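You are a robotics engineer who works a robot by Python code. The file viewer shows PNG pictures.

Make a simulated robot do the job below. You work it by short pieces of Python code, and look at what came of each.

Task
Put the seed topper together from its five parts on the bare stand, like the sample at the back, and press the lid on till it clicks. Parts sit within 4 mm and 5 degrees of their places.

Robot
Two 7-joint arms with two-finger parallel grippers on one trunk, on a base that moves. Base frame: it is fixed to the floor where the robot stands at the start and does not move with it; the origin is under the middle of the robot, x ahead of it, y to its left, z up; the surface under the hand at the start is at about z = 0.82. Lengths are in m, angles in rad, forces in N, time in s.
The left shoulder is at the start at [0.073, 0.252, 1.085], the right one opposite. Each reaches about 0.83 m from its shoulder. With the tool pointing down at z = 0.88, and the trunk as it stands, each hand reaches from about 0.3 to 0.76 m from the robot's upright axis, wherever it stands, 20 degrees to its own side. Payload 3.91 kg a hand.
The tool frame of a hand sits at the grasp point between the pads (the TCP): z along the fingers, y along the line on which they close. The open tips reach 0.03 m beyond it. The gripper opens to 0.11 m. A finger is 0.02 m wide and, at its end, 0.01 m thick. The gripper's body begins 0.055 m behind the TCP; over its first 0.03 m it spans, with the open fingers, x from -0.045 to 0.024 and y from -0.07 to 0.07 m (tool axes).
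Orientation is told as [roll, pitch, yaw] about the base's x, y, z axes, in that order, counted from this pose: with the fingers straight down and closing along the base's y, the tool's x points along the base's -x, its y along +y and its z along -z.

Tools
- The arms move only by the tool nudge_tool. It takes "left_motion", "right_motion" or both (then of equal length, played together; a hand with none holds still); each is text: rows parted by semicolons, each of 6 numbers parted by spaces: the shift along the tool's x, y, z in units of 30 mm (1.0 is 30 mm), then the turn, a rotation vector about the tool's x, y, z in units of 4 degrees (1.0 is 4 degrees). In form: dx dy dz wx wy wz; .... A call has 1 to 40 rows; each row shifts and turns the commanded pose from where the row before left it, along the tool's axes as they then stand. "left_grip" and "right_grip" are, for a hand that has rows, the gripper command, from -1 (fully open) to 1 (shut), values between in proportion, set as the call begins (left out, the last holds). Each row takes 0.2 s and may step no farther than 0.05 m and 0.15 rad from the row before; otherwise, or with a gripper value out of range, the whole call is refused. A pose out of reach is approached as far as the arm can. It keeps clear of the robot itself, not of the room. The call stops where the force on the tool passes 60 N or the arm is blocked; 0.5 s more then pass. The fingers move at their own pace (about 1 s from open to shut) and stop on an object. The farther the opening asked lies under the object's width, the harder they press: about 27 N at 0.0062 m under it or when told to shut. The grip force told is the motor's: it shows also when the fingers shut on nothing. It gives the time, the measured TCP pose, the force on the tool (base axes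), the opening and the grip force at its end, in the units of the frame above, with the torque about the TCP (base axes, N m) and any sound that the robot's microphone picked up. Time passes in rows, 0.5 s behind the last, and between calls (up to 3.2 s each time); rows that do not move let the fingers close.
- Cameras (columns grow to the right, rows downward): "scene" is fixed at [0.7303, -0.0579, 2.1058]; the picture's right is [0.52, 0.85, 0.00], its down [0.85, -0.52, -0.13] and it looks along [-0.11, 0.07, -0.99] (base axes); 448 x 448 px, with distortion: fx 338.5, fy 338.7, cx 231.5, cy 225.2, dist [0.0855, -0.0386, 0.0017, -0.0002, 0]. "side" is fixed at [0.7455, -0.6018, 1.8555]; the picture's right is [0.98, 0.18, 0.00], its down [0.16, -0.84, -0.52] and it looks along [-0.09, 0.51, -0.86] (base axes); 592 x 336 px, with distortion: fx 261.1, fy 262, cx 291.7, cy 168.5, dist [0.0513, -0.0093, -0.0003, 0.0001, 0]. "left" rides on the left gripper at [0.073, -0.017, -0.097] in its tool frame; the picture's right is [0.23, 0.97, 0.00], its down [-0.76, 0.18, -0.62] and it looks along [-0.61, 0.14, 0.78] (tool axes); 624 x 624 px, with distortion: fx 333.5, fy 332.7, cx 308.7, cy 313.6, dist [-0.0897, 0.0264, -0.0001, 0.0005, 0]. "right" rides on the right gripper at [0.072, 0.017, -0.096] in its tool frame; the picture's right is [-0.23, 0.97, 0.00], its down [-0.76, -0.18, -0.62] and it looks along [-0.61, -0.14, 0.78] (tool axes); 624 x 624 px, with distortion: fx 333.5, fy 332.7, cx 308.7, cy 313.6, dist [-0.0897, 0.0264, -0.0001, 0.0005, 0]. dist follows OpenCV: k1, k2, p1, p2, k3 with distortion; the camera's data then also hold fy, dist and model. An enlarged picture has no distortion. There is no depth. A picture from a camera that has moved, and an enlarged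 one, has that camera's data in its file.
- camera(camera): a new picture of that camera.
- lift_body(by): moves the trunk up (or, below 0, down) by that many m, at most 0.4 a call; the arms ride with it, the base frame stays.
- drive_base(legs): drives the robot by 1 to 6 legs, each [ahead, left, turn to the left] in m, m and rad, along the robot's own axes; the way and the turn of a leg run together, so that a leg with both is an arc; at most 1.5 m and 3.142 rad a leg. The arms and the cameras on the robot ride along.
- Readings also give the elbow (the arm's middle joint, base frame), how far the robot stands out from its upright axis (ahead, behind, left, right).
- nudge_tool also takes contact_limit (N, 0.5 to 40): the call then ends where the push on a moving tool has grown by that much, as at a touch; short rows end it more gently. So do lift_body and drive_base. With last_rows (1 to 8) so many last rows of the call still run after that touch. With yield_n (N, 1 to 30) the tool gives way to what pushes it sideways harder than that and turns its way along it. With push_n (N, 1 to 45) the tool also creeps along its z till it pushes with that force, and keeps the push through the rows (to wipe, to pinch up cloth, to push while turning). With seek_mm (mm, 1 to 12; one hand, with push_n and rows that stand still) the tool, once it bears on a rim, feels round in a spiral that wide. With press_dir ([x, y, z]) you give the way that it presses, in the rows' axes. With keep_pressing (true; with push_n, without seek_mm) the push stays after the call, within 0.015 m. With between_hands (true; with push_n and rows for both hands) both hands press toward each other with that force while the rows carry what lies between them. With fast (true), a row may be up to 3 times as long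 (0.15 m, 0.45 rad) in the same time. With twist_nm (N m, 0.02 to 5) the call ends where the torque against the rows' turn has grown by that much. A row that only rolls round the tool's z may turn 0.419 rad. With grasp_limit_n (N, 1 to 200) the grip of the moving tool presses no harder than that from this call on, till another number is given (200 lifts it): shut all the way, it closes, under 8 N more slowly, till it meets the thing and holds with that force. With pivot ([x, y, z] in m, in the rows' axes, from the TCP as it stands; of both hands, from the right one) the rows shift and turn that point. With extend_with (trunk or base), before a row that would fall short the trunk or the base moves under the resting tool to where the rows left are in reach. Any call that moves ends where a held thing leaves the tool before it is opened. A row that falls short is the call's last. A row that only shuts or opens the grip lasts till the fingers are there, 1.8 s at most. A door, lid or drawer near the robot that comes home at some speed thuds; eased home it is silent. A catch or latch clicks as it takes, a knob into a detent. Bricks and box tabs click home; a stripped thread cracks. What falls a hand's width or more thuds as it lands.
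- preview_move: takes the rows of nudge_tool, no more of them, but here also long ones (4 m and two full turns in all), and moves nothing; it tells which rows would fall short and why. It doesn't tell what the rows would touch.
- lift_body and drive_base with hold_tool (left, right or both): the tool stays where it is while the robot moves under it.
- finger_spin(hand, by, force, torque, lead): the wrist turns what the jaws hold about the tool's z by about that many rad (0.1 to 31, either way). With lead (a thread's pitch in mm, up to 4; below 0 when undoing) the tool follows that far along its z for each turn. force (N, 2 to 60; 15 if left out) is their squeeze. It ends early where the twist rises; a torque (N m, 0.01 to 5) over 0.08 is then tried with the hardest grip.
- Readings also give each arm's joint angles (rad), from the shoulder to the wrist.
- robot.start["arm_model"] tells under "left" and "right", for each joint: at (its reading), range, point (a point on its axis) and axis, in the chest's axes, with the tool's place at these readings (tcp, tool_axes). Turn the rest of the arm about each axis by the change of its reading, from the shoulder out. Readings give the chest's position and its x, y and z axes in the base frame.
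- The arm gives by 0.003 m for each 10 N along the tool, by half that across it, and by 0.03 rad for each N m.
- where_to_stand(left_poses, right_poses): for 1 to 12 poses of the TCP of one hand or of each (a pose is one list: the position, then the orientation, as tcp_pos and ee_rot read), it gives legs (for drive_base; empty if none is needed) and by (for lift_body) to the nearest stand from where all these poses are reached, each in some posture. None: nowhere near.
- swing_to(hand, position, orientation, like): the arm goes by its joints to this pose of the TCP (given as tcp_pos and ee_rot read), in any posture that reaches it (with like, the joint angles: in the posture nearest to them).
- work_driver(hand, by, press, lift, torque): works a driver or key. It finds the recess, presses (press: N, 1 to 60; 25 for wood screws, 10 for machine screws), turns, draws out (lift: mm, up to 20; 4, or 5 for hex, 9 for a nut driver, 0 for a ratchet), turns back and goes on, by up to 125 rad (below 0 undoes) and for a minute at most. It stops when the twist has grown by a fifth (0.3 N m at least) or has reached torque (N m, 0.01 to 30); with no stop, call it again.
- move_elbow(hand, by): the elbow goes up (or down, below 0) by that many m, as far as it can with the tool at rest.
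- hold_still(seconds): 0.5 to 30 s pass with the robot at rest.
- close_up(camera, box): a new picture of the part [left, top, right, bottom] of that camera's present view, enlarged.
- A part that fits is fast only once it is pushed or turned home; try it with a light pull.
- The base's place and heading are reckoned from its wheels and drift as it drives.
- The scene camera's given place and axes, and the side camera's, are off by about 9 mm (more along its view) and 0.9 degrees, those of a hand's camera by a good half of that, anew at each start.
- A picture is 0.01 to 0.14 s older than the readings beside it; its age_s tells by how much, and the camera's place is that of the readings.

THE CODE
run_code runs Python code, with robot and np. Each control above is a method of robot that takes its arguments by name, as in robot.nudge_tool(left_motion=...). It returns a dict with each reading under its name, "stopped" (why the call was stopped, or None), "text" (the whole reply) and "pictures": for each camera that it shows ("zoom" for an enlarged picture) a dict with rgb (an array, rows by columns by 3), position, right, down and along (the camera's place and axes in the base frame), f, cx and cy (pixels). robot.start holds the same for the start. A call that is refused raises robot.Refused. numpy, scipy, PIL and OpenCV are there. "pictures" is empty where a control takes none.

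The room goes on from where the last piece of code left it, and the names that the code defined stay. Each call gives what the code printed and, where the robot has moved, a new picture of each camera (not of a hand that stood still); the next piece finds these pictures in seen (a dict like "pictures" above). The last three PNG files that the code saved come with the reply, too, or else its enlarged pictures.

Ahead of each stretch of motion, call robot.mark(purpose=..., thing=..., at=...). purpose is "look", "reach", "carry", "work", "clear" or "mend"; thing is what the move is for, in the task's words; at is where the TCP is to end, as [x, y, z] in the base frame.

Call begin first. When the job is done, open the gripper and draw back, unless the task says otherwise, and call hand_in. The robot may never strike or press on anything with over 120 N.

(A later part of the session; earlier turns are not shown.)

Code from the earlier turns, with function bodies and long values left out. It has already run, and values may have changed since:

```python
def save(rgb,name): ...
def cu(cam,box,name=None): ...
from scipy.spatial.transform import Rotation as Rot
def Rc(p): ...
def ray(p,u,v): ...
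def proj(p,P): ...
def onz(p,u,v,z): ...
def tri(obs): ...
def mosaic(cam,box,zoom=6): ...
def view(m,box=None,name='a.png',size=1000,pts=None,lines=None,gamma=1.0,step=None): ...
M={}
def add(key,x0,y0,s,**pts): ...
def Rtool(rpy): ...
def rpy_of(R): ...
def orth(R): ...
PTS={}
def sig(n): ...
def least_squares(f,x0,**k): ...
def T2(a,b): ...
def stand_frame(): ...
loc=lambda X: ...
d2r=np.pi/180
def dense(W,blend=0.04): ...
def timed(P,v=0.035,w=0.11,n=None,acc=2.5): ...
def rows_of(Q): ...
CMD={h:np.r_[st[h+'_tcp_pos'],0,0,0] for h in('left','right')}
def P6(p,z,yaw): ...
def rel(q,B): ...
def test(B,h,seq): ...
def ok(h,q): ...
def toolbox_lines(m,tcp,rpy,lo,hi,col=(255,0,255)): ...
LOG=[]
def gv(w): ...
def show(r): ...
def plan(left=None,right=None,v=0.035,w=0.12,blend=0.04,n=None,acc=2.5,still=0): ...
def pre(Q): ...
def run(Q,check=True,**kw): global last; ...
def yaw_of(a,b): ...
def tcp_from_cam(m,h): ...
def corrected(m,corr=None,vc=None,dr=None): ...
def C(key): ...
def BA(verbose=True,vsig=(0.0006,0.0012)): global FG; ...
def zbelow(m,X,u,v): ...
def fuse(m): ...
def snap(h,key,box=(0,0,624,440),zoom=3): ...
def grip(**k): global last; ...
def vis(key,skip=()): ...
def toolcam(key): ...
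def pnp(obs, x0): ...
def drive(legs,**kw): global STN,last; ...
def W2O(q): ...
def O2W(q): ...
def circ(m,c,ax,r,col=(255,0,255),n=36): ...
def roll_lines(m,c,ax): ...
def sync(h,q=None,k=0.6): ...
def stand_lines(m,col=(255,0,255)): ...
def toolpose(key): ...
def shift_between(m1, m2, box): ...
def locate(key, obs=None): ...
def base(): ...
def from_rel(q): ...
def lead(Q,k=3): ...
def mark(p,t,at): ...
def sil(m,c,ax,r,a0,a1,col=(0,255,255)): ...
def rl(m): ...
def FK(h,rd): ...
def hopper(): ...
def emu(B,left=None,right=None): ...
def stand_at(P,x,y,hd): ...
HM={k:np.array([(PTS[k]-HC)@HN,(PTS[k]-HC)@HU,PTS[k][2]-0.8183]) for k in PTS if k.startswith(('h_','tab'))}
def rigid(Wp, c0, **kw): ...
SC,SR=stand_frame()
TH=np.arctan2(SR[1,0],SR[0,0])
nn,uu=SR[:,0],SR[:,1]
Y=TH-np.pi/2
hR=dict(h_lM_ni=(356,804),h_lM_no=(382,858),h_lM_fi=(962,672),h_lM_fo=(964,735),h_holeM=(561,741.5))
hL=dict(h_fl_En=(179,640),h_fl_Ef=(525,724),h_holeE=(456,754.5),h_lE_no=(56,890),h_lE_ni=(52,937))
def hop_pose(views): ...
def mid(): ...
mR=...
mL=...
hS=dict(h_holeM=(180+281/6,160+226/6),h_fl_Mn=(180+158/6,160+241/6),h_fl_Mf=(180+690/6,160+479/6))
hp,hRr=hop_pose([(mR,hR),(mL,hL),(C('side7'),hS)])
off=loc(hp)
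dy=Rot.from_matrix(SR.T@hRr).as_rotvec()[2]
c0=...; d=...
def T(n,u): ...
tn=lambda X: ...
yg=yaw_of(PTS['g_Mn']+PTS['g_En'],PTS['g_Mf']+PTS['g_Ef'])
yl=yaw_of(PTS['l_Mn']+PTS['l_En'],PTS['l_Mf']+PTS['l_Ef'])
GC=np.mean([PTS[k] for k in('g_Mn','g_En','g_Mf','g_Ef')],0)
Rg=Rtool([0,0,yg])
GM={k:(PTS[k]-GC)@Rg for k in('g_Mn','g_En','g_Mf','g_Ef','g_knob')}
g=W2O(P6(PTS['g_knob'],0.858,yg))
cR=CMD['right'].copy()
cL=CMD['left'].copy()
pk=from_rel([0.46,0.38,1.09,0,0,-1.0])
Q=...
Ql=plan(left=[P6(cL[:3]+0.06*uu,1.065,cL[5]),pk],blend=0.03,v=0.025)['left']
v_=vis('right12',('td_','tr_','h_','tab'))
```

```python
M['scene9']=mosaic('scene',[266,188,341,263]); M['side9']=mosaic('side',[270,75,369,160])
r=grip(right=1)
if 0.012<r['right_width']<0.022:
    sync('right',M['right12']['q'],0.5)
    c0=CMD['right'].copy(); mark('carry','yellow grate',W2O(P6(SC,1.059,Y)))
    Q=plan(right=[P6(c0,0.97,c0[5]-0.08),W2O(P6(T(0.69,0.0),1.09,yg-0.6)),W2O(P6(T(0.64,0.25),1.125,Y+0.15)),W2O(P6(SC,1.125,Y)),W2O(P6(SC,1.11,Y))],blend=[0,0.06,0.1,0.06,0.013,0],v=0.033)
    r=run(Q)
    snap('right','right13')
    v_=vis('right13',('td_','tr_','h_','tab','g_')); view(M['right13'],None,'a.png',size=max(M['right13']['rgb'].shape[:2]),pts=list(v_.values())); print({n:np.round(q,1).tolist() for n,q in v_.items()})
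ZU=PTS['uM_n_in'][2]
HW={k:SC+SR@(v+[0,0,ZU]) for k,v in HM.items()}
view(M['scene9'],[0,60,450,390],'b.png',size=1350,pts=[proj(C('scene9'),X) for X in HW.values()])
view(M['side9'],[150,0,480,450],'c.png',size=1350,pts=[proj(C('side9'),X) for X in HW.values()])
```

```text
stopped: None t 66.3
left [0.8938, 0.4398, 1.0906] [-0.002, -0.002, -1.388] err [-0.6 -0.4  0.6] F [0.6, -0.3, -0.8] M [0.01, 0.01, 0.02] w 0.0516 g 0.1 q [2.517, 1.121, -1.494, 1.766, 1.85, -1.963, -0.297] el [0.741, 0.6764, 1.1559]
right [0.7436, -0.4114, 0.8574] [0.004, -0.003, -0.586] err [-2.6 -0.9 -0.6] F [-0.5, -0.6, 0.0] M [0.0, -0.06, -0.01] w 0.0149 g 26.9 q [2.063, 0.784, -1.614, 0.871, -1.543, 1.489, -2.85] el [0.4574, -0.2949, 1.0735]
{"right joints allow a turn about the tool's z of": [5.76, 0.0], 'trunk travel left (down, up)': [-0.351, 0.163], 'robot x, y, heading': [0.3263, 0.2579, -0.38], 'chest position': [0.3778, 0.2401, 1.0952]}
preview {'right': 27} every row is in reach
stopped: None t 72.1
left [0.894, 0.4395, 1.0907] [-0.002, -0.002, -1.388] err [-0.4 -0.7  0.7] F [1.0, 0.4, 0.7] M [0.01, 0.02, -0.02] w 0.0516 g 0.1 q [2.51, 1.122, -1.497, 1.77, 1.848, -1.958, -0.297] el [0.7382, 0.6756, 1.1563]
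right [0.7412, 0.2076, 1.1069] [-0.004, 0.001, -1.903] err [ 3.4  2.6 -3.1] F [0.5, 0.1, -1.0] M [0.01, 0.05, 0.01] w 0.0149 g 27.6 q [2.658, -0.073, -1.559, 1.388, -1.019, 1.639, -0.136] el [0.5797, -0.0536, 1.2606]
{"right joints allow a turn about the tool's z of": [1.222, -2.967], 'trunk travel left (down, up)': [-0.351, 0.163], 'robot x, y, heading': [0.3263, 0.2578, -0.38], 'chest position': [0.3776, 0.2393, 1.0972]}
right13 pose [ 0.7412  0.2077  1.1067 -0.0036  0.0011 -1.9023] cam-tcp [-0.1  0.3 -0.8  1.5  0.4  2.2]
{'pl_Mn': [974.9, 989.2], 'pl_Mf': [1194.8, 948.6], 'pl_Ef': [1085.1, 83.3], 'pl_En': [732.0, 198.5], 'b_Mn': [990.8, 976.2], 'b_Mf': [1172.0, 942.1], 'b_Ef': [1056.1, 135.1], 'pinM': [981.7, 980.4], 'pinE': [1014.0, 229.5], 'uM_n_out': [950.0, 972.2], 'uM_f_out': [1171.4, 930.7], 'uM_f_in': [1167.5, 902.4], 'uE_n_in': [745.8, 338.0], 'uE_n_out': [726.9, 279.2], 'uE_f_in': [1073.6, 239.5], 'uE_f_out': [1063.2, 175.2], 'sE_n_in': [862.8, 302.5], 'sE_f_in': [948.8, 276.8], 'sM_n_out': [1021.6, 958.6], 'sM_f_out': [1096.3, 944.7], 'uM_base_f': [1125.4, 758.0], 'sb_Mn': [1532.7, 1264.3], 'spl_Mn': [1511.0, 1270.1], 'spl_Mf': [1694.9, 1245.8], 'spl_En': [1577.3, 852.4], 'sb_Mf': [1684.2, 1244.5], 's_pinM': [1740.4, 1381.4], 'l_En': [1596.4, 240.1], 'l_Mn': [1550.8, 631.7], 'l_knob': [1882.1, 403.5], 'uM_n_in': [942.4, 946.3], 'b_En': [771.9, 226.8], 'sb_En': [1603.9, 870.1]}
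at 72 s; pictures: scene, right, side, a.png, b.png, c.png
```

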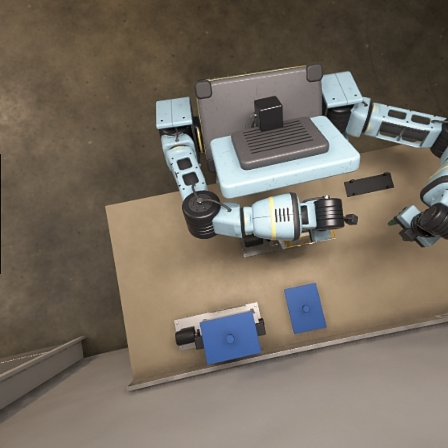

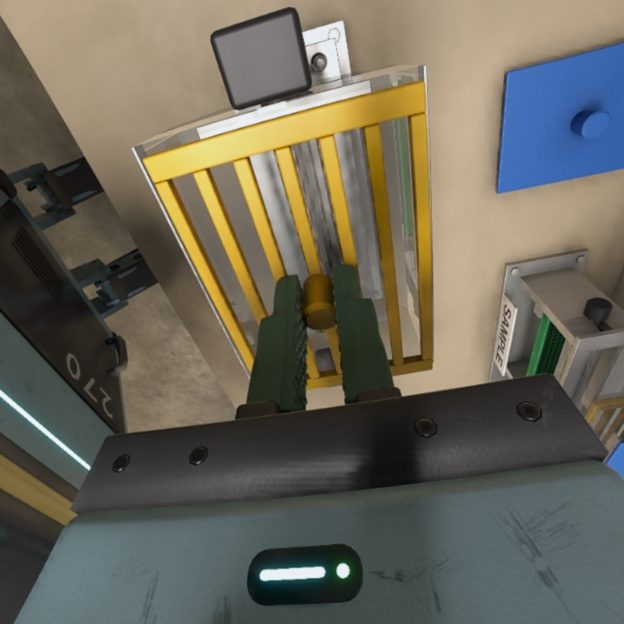

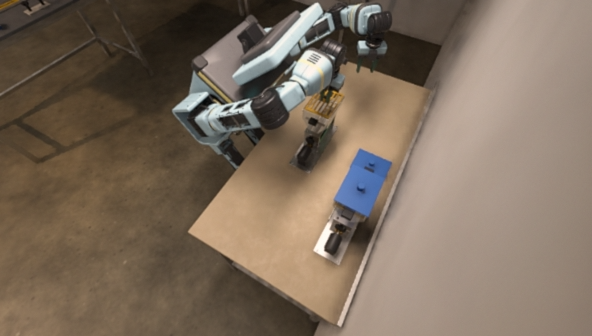

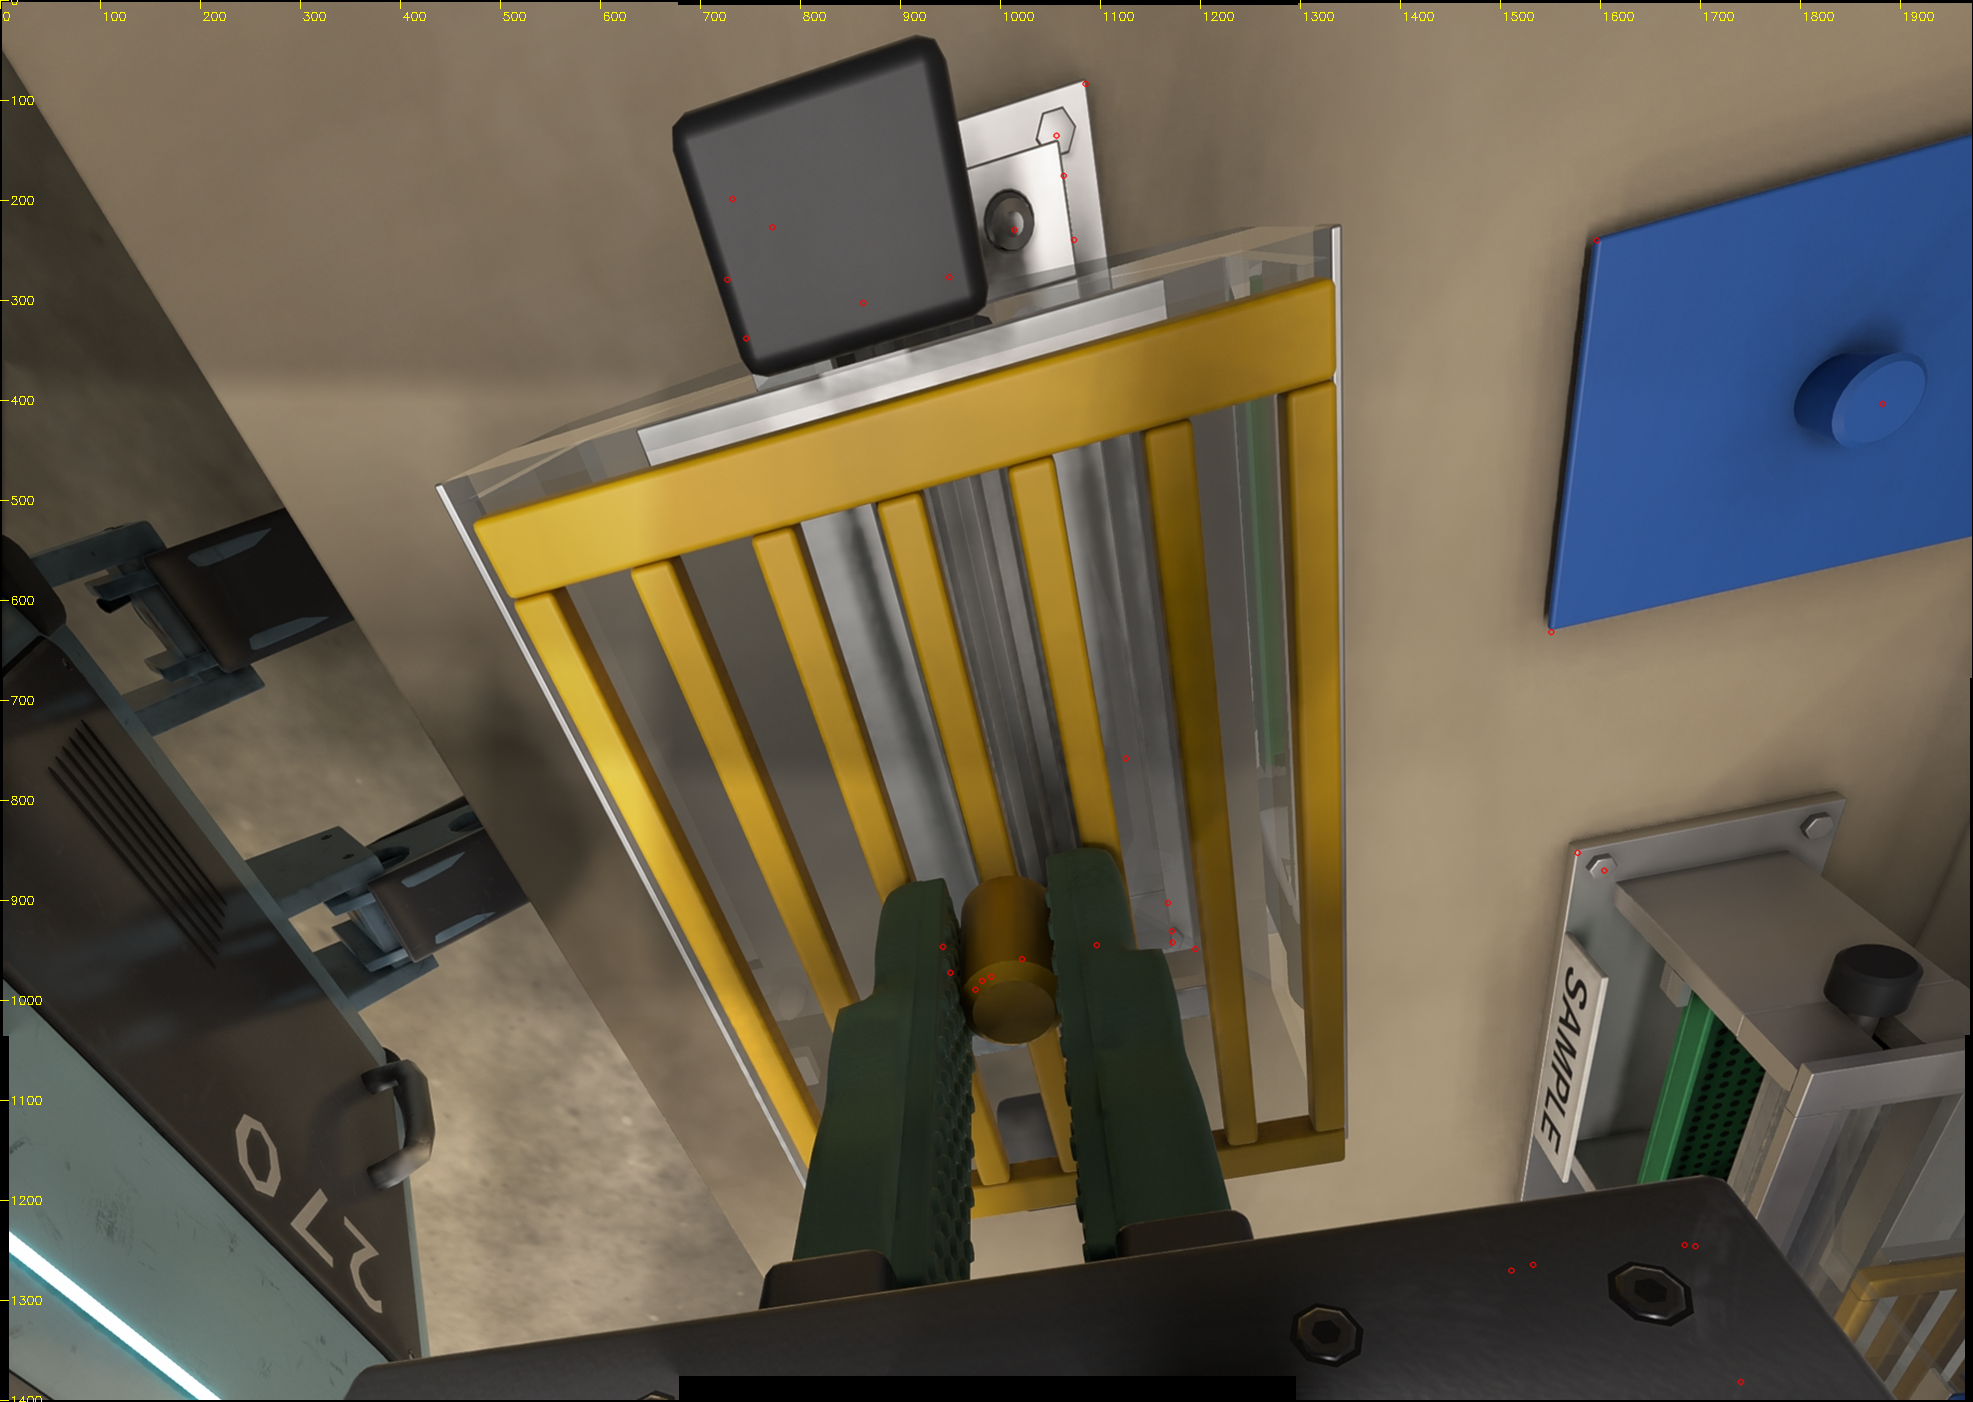

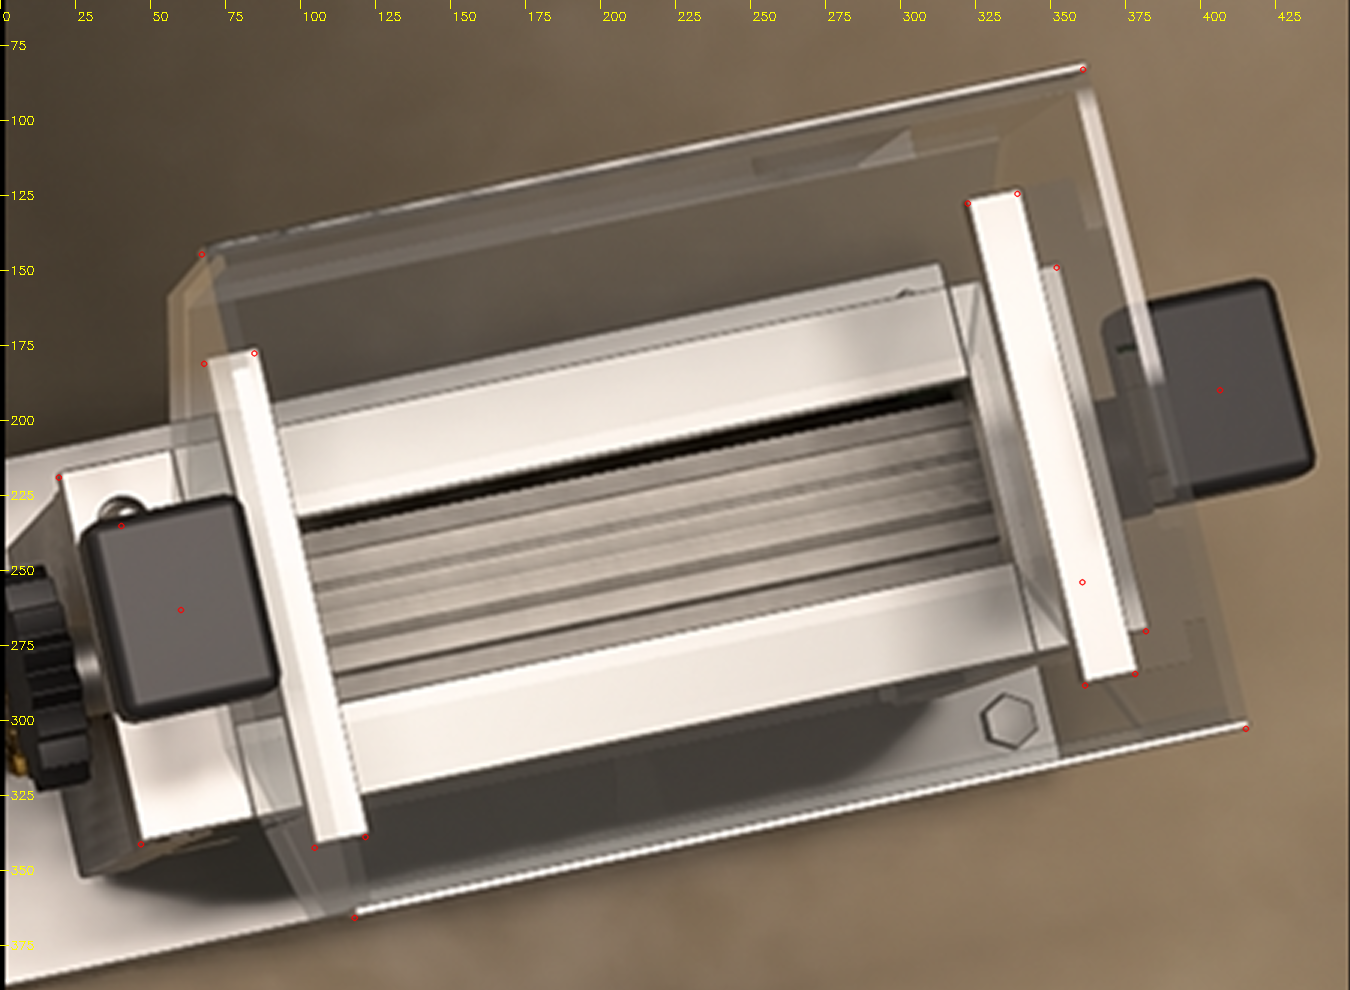

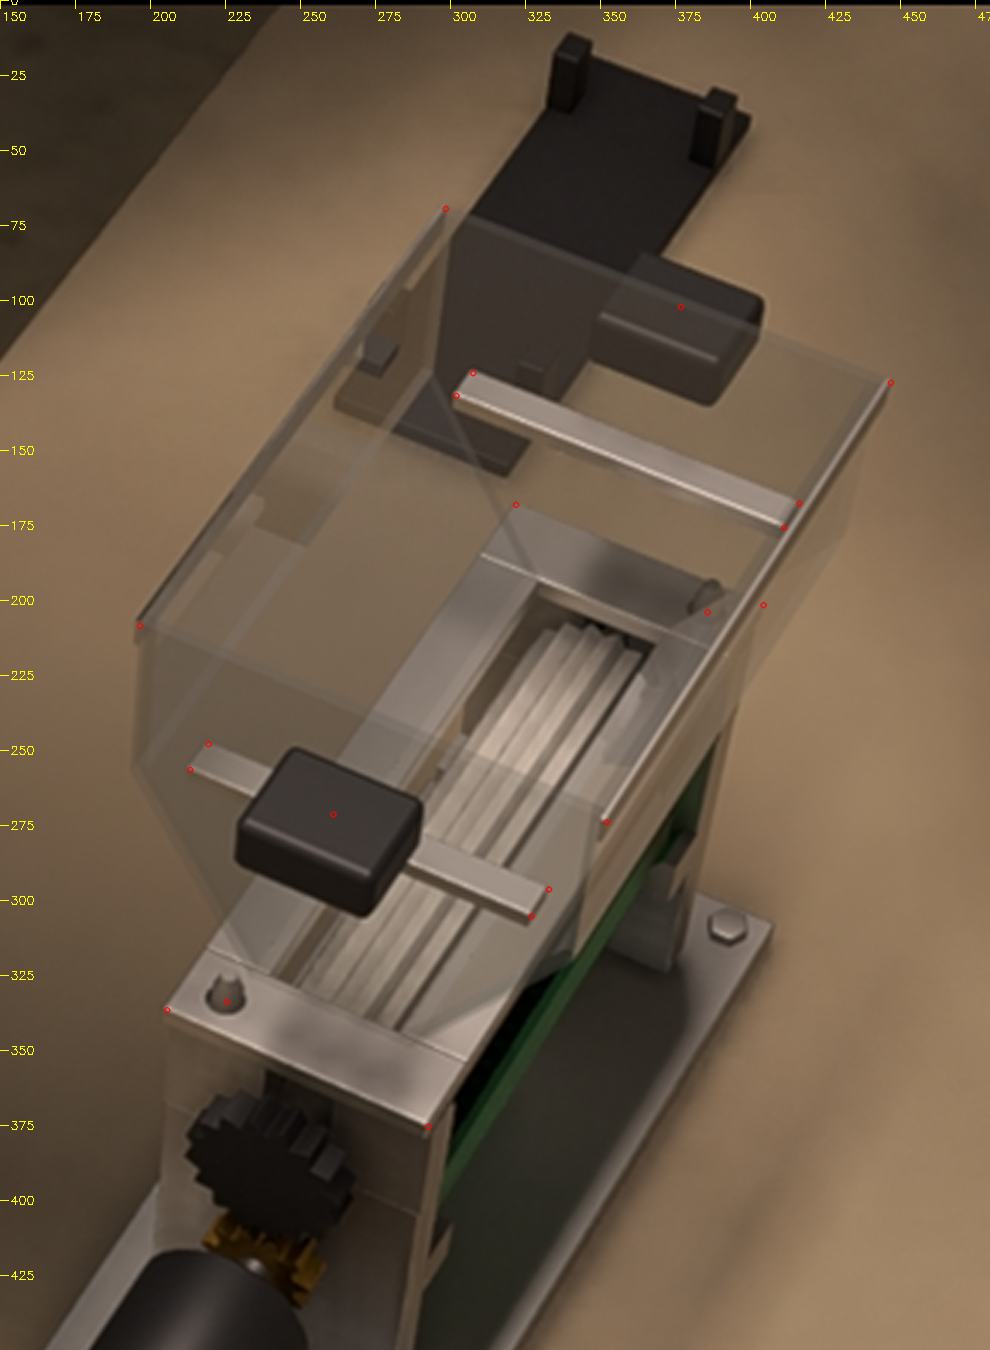

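```python
m=mosaic('right',(130,0,442,312),3); print(tcp_from_cam(m,'right'),M['right13']['qc'],shift_between(M['right13'],m,[660,20,1120,250]))
sc=lambda u,v:(u/3,60+v/3); sd=lambda u,v:(150+u/3,v/3)
hS1=dict(h_lM_no=sc(205,359),h_lM_ni=sc(256,349),h_lM_fo=sc(317,842),h_lM_fi=sc(367,832),h_lE_ni=sc(969,199),h_lE_no=sc(1019,189),h_lE_fi=sc(1087,681),h_lE_fo=sc(1137,670),h_fl_Mn=sc(60,473),h_fl_Mf=sc(143,840),h_rim_En=sc(1085,66),h_rim_Ef=sc(1248,724),h_rim_Mf=sc(356,913))
hS2=dict(h_lM_no=sd(189,767),h_lM_fo=sd(531,914),h_lM_fi=sd(548,887),h_lE_ni=sd(456,394),h_fl_Mn=sd(166,1008),h_fl_Mf=sd(428,1124),h_rim_Mf=sd(606,820),h_rim_Ef=sd(890,380))
hp,hRr=hop_pose([(C('scene9'),hS1),(C('side9'),hS2)])
hy=Rot.from_matrix(hRr).as_euler('xyz')[2]; Hc=hp+hRr@[0,0,0.08]; Hc[2]=ZU; HRz=Rot.from_rotvec([0,0,hy]).as_matrix()
for k,v in HM.items(): PTS['H'+k]=Hc+HRz@v
ob=dict(Hh_rim_En=(438.5,485),Hh_rim_Ef=(1337,226),Hh_lE_no=(637,430),Hh_lE_fo=(1163,281),Hh_fl_Ef=(1057,141),pl_Ef=(1085,81),l_En=(1595,239),l_Mn=(1550,630),l_knob=(1881,402),spl_En=(1576,851),sb_En=(1603,869),Hh_rim_Mf=(1346,1138))
q,m13=locate('right13',ob); print(q,loc(q[:3]))
gi=dict(g_Mn=(472,523),g_En=(1335,279),g_Ef=(1345,1160),g_knob=(1013,1011))
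t=toolcam('right13'); x,e=pnp([(t,GM[k],uv) for k,uv in gi.items()],[0,0,0.034,0,0,0]); print('grate in tool',x*1000,e); GIN=x
def corners(q,x,hx,hy_,dz):
    R=Rtool(q[3:]); Rg=R@Rot.from_rotvec(x[3:]).as_matrix(); c=q[:3]+R@x[:3]
    P=np.array([(c+Rg@[sx*hx,sy*hy_,dz]-Hc)@HRz for sx in(-1,1) for sy in(-1,1)]); print(P*1000); ax=Rg[:,0]@HRz
    return P.mean(0),np.arctan2(-ax[0],ax[1])
print(corners(q,GIN,0.0746,0.0538,0.005))
# inner edge of the rim
for uv in [(477,496),(1312,245)]: print((onz(m13,*uv,PTS['Hh_rim_En'][2])-Hc)@HRz*1000)
```

```text
[ 0.7411  0.2079  1.1061 -0.0025  0.0014 -1.9008] [ 0.7411  0.2079  1.1061 -0.0025  0.0014 -1.9008] (np.float64(0.0), np.float64(0.0), 0.9992206692695618)
res [ 0.3  0.2  0.1  0.1 -0.1  0.5  0.1  0.2  0.2  0.1  0.1  0.2 -0.1  0.1
 -0.  -0.1  0.2  0.2 -0.   0.1 -0.  -0.2 -0.1  0.1  0.2  0.1 -0.1  0.1
 -0.4 -0.1 -0.2 -0.  -0.4 -0.2 -0.1 -0.2 -0.4 -0.  -0.4 -0.1 -0.3  0.1]
centre [ -0.5933   0.6179 953.3417] rot in stand axes (mrad) [0.1883 0.0499 0.0874]
h_holeM [ -0.6304   0.4443 -16.0034]
h_holeE [ -0.7892   0.6975 -15.926 ]
locate rms 0.34 vs reading [-0.6 -0.7  0.4  1.3  1.   1.2]
[ 0.7427  0.2075  1.107  -0.0022  0.0021 -1.9074] [0.0019 0.0028 1.107 ]
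grate in tool [-2.2175 -0.1619 33.7338  3.5956  1.8391 -2.3338] [-0.5  1.4  0.9 -0.1 -0.5  1.  -0.2 -2.1]
[[-51.5436 -74.5828 114.8055]
 [ 56.0546 -74.5614 114.1803]
 [-51.5699  74.616  115.3938]
 [ 56.0282  74.6375 114.7686]]
(array([0.0022, 0.    , 0.1148]), np.float64(0.0001767042675399299))
[-54.4166  76.3805 109.7467]
[ 56.098   77.6268 109.7467]
at 72 s; pictures: 933_zoom.png, 934_zoom.png, 935_zoom.png
```

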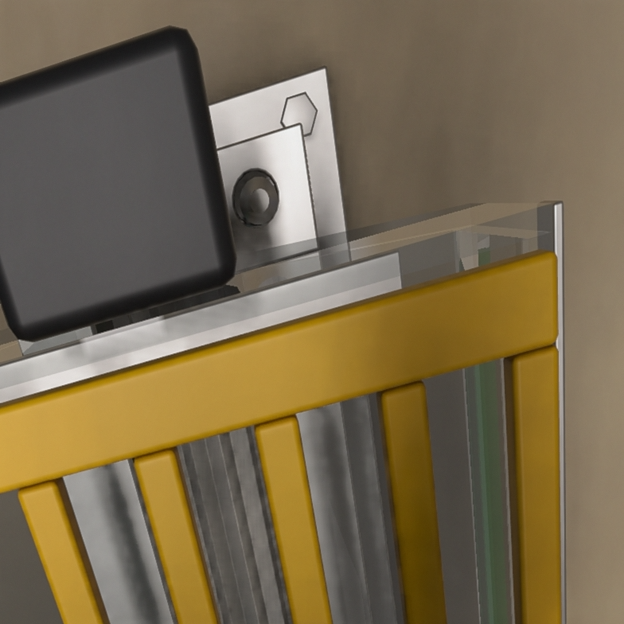

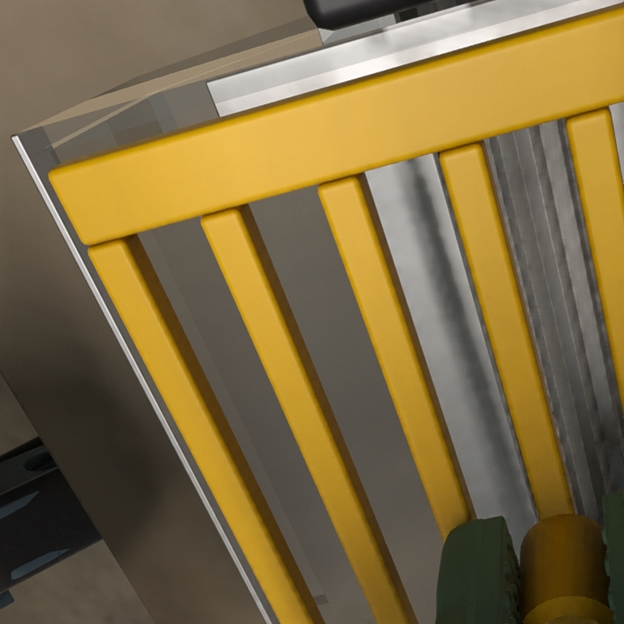

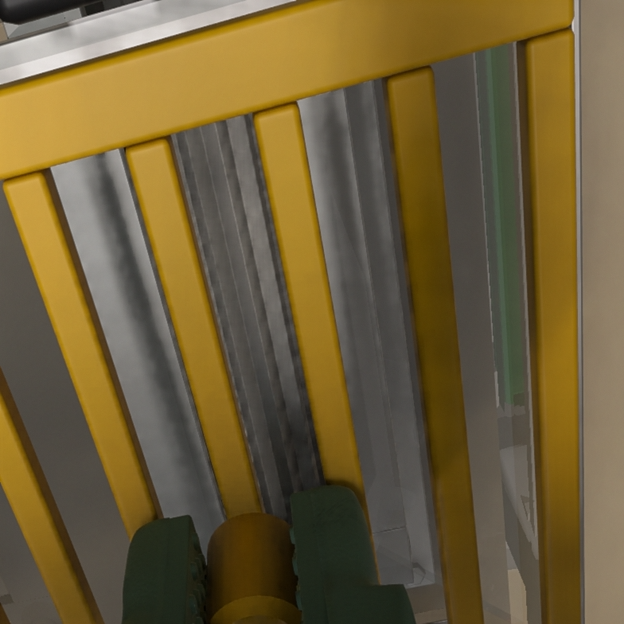

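```python
c0=CMD['right'].copy(); d=np.r_[-0.002*nn+0.0006*uu,0,0,0]
Q=plan(right=[c0+d+[0,0,-0.001,0,0,0],c0+d+[0,0,-0.053,0,0,0]],v=0.003,blend=0.001,acc=1)
r=run(Q,contact_limit=6)
snap('right','right14')
v_=vis('right14',('td_','tr_','h_','tab','g_','u','sE','sM')); view(M['right14'],None,'a.png',size=max(M['right14']['rgb'].shape[:2]),pts=list(v_.values())); print({n:np.round(q,1).tolist() for n,q in v_.items()})
print(corners(O2W(M['right14']['q']),GIN,0.0746,0.0538,0.005))
```

```text
preview {'right': 20} every row is in reach
stopped: None t 76.4
left [0.8939, 0.44, 1.0906] [-0.003, -0.002, -1.388] err [-0.5 -0.2  0.6] F [0.4, 0.1, -0.2] M [0.02, 0.0, -0.01] w 0.0516 g 0.1 q [2.51, 1.122, -1.497, 1.77, 1.848, -1.958, -0.297] el [0.7382, 0.6756, 1.1563]
right [0.7363, 0.2077, 1.0592] [-0.002, -0.002, -1.903] err [0.2 1.5 2.2] F [0.4, 1.6, 1.6] M [-0.19, -0.07, -0.11] w 0.0149 g 27.1 q [2.595, -0.052, -1.606, 1.499, -1.079, 1.55, -0.08] el [0.5883, -0.0659, 1.2423]
{"right joints allow a turn about the tool's z of": [1.745, -2.967], 'trunk travel left (down, up)': [-0.351, 0.163], 'robot x, y, heading': [0.3263, 0.2579, -0.38], 'chest position': [0.3775, 0.2397, 1.0972]}
right14 pose [ 0.7365  0.2074  1.0591 -0.0011 -0.0015 -1.9028] cam-tcp [ 0.8 -1.  -0.4  2.9  1.8  0.7]
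{'pl_Mn': [981.1, 1047.3], 'pl_Mf': [1221.1, 1004.7], 'pl_Ef': [1114.0, 43.5], 'pl_En': [704.6, 179.1], 'b_Mn': [998.5, 1034.5], 'b_Mf': [1196.7, 998.7], 'b_Ef': [1079.9, 104.3], 'pinM': [994.6, 1079.4], 'pinE': [1044.7, 206.2], 'sb_Mn': [1574.6, 1325.8], 'spl_Mn': [1550.7, 1330.9], 'spl_Mf': [1747.8, 1306.2], 'spl_En': [1642.9, 903.2], 'sb_Mf': [1737.1, 1305.8], 'l_En': [1700.1, 226.6], 'l_Mn': [1626.1, 666.9], 'b_En': [750.9, 211.9], 'sb_En': [1671.9, 922.5], 'Hh_rim_En': [246.1, 572.4], 'Hh_rim_Mf': [1449.6, 1331.5], 'Hh_rim_Ef': [1566.8, 196.2], 'Hh_lM_no': [891.8, 1209.7], 'Hh_lM_ni': [879.5, 1182.4], 'Hh_lM_fo': [1300.4, 1146.0], 'Hh_lM_fi': [1298.7, 1115.4], 'Hh_lE_ni': [589.7, 549.9], 'Hh_lE_no': [556.9, 475.5], 'Hh_lE_fi': [1260.7, 367.4], 'Hh_lE_fo': [1254.6, 275.9], 'Hh_fl_En': [664.8, 239.6], 'Hh_fl_Ef': [1097.9, 101.5], 'Hh_fl_Mn': [959.8, 1085.8], 'Hh_fl_Mf': [1212.8, 1042.0], 'Hh_holeE': [1035.9, 203.1], 'HtabM': [1116.1, 1339.6], 'HtabE': [801.6, 188.4], 'Hh_holeM': [991.6, 1054.3]}
[[-55.5667 -75.5017  67.0579]
 [ 52.032  -75.6562  66.549 ]
 [-55.3522  73.6982  67.115 ]
 [ 52.2465  73.5437  66.6062]]
(array([-0.0017, -0.001 ,  0.0668]), np.float64(-0.0014376923769325294))
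at 76 s; pictures: scene, right, side, a.png
```

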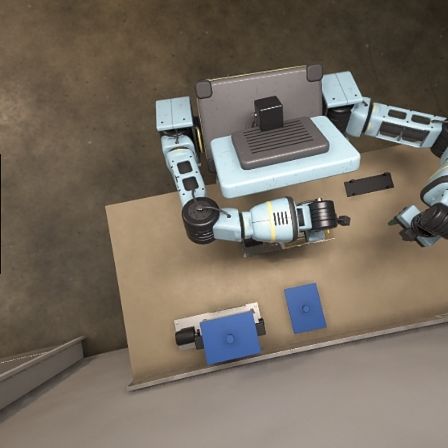

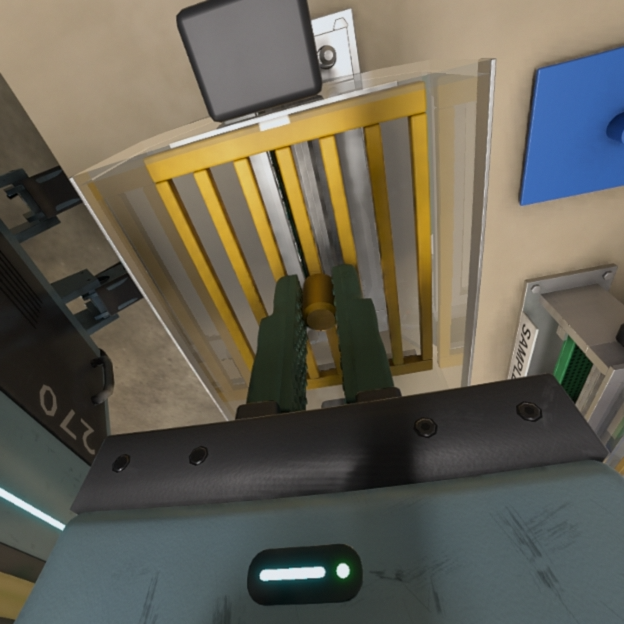

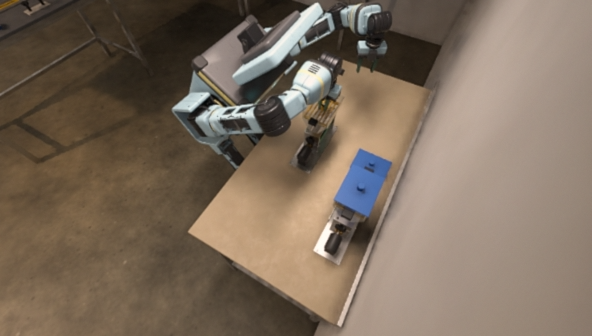

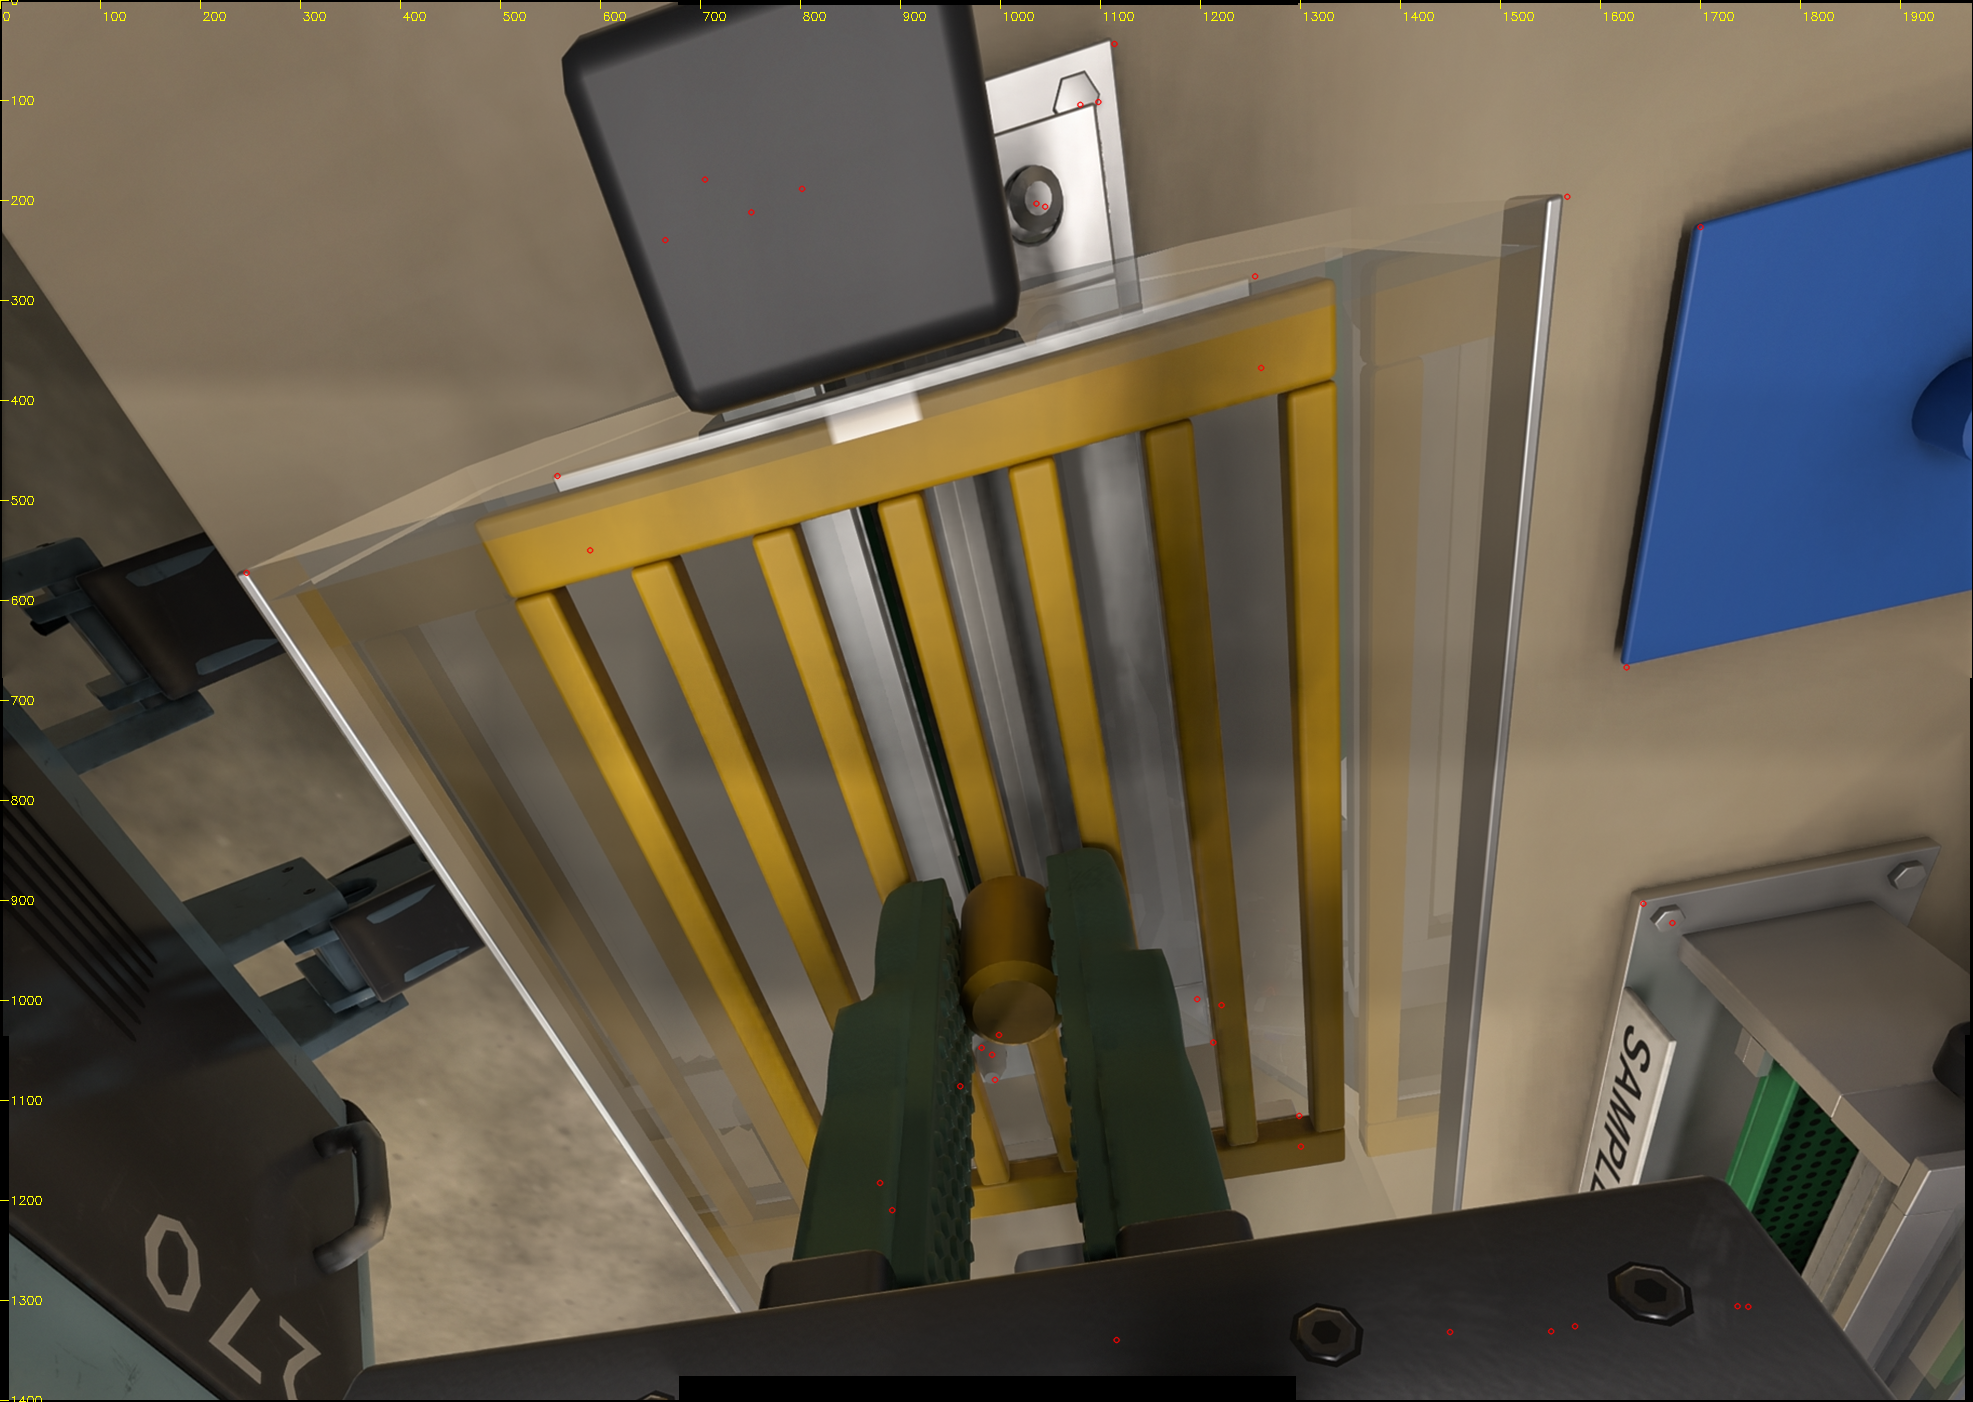

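```python
def in_robot(key,b):
    m=corrected(M[key]); R=Rot.from_rotvec([0,0,-b[2]]).as_matrix(); o=dict(m)
    o.update(position=R@(m['position']-[b[0],b[1],0]),right=R@m['right'],down=R@m['down'],along=R@m['along']); return o
b3=base(); ms=[in_robot('right3',[0,0,0]),in_robot('right5',[0.2906,0.2684,-0.338]),in_robot('right13',b3),in_robot('right14',b3)]
for nm,uvs in dict(bumper=[(195,1038),(300,1222),(428,1075),(384,1138)],h1=[(65,1015),(205,1235),(372,1078),(322,1143)],h2=[(20,1120),(190,1372),(375,1178),(322,1258)]).items():
    print(nm,tri([(m,)+uv for m,uv in zip(ms,uvs)]))
print('knee',tri([(ms[0],600,690),(in_robot('left1',[0,0,0]),(177-308.7)*3+M['left1']['cx'],(235-313.6)*3+M['left1']['cy'])]))
def shoulder(rd,h): return np.array(rd['chest position'])+np.array(rd['chest axes']).T@[0.02,0.252 if h=='left' else -0.252,0]
def swivel(S,W,E,sg):
    a=(W-S)/np.linalg.norm(W-S); o=np.cross([0,0,1.],a)*sg; o/=np.linalg.norm(o); up=np.cross(a,o)*sg; return np.degrees(np.arctan2((E-S)@up,(E-S)@o))
for h,sg in(('left',1),('right',-1)):
    print(h,[(round(rd[h+'_tcp_pos'][2],2),round(float(np.linalg.norm(np.array(rd[h+'_tcp_pos'])+[0,0,0.19]-shoulder(rd,h))),2),int(swivel(shoulder(rd,h),np.array(rd[h+'_tcp_pos'])+[0,0,0.19],np.array(rd[h+'_elbow']),sg))) for rd in LOG[::2]])
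def elbow(S,W,sw,sg=1):
    d=np.linalg.norm(W-S); a=(W-S)/d; x=(0.334**2-0.309**2+d*d)/(2*d); hh=np.sqrt(max(0,0.334**2-x*x))
    o=np.cross([0,0,1.],a)*sg; o/=np.linalg.norm(o); up=np.cross(a,o)*sg; return S+a*x+hh*(np.cos(sw)*o+np.sin(sw)*up),d
def boxd(P):
    L=(np.atleast_2d(P)-SC)@SR; out=[]
    for lo,hi in(((-0.061,-0.081,0.82),(0.061,0.081,1.064)),((-0.018,-0.115,0.82),(0.018,0.115,1.048))):
        out.append(np.linalg.norm(np.maximum(0,np.maximum(np.array(lo)-L,L-np.array(hi))),axis=1).min())
    return min(out)
seg=lambda a,b:a+np.linspace(0,1,30)[:,None]*(b-a)
LK=PTS['l_knob']
for n0,u0,dl in[(0.23,0.355,3),(0.24,0.54,25),(0.25,0.58,30),(0.26,0.62,35),(0.25,0.6,38),(0.24,0.64,42),(0.27,0.66,35),(0.26,0.68,42),(0.28,0.7,38)]:
    B=np.r_[T(n0,u0)[:2],TH-dl*d2r]; Rb=Rot.from_rotvec([0,0,B[2]]).as_matrix(); S=np.r_[B[:2],0]+Rb@[0.073,0.252,1.087]
    W=np.r_[LK[:2],0.862+0.19]; E,d=elbow(S,W,0)
    print(n0,u0,dl,'stand rel',rel(P6(SC,0,Y),B)[[0,1,5]],'lid rel',rel(P6(LK,0,yl),B)[[0,1,5]],'d %.3f upper %.3f fore %.3f shoulder %.3f'%(d,boxd(seg(S,E)),boxd(seg(E,W)),boxd(S)),'chest corner %.3f'%boxd(np.r_[B[:2],0]+seg(np.array([0.27,-0.18,1.12]),np.array([0.27,0.18,1.12]))@Rb.T),'low corner',tn(np.r_[B[:2],0]+Rb@[0.12,0.18,0.88]))
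```

```text
bumper (array([-0.0024, -0.1555,  0.7679]), [np.float64(0.0034385573507363953), np.float64(0.004007990759946739), np.float64(0.006543837195980733), np.float64(0.0031786348494013314)])
h1 (array([ 0.0285, -0.0983,  0.8293]), [np.float64(0.001057372148614504), np.float64(0.0009308591712058018), np.float64(0.001913025459064377), np.float64(0.0011122522161053155)])
h2 (array([ 0.0681, -0.1017,  0.9002]), [np.float64(0.0010862106508024263), np.float64(0.0011856311361211436), np.float64(0.0001916436063585665), np.float64(0.001351829770654869)])
knee (array([-0.1317, -0.2834, -0.2133]), [np.float64(0.0441222030978339), np.float64(0.044122203097833886)])
left [(1.14, 0.39, -5), (1.14, 0.39, -6), (1.0, 0.33, -10), (1.0, 0.33, -11), (1.0, 0.33, -10), (0.86, 0.3, 5), (0.98, 0.41, -1), (1.02, 0.53, 1), (0.92, 0.53, 2), (1.09, 0.39, -1), (1.07, 0.37, -2), (1.05, 0.36, -3), (1.09, 0.45, -9), (1.09, 0.45, -9)]
right [(0.92, 0.43, 9), (0.85, 0.42, 12), (1.05, 0.47, 13), (0.92, 0.5, 16), (1.02, 0.41, 0), (1.02, 0.41, 1), (1.02, 0.41, 2), (1.02, 0.41, 1), (0.92, 0.4, 4), (1.09, 0.46, 15), (1.07, 0.46, 15), (1.05, 0.45, 16), (0.86, 0.61, 4), (1.06, 0.51, 21)]
0.23 0.355 3 stand rel [ 0.3966  0.103  -1.5184] lid rel [0.6782 0.0997 0.0513] d 0.625 upper 0.034 fore 0.030 shoulder 0.269 chest corner 0.083 low corner [0.3593 0.5285 0.88  ]
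0.24 0.54 25 stand rel [ 0.3983  0.0722 -1.1345] lid rel [0.6606 0.1746 0.4353] d 0.594 upper 0.140 fore 0.127 shoulder 0.271 chest corner 0.068 low corner [0.4248 0.6524 0.88  ]
0.25 0.58 30 stand rel [ 0.4018  0.067  -1.0472] lid rel [0.6542 0.1918 0.5226] d 0.585 upper 0.161 fore 0.146 shoulder 0.275 chest corner 0.068 low corner [0.4439 0.6759 0.88  ]
0.26 0.62 35 stand rel [ 0.4092  0.0633 -0.9599] lid rel [0.6497 0.2096 0.6098] d 0.579 upper 0.181 fore 0.161 shoulder 0.279 chest corner 0.070 low corner [0.4615 0.6986 0.88  ]
0.25 0.6 38 stand rel [ 0.4009  0.1065 -0.9076] lid rel [0.6334 0.2653 0.6622] d 0.562 upper 0.173 fore 0.164 shoulder 0.255 chest corner 0.065 low corner [0.4554 0.668  0.88  ]
0.24 0.64 42 stand rel [ 0.4267  0.1112 -0.8378] lid rel [0.6476 0.2858 0.732 ] d 0.577 upper 0.179 fore 0.161 shoulder 0.275 chest corner 0.080 low corner [0.4496 0.6935 0.88  ]
0.27 0.66 35 stand rel [ 0.4239  0.0248 -0.9599] lid rel [0.6645 0.1711 0.6098] d 0.598 upper 0.188 fore 0.158 shoulder 0.308 chest corner 0.080 low corner [0.4715 0.7386 0.88  ]
0.26 0.68 42 stand rel [ 0.4386  0.0681 -0.8378] lid rel [0.6595 0.2426 0.732 ] d 0.588 upper 0.195 fore 0.167 shoulder 0.299 chest corner 0.089 low corner [0.4696 0.7335 0.88  ]
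0.28 0.7 38 stand rel [ 0.4388  0.0092 -0.9076] lid rel [0.6714 0.168  0.6622] d 0.605 upper 0.199 fore 0.162 shoulder 0.327 chest corner 0.090 low corner [0.4854 0.768  0.88  ]
at 76 s; pictures: none, as the robot has not moved
```

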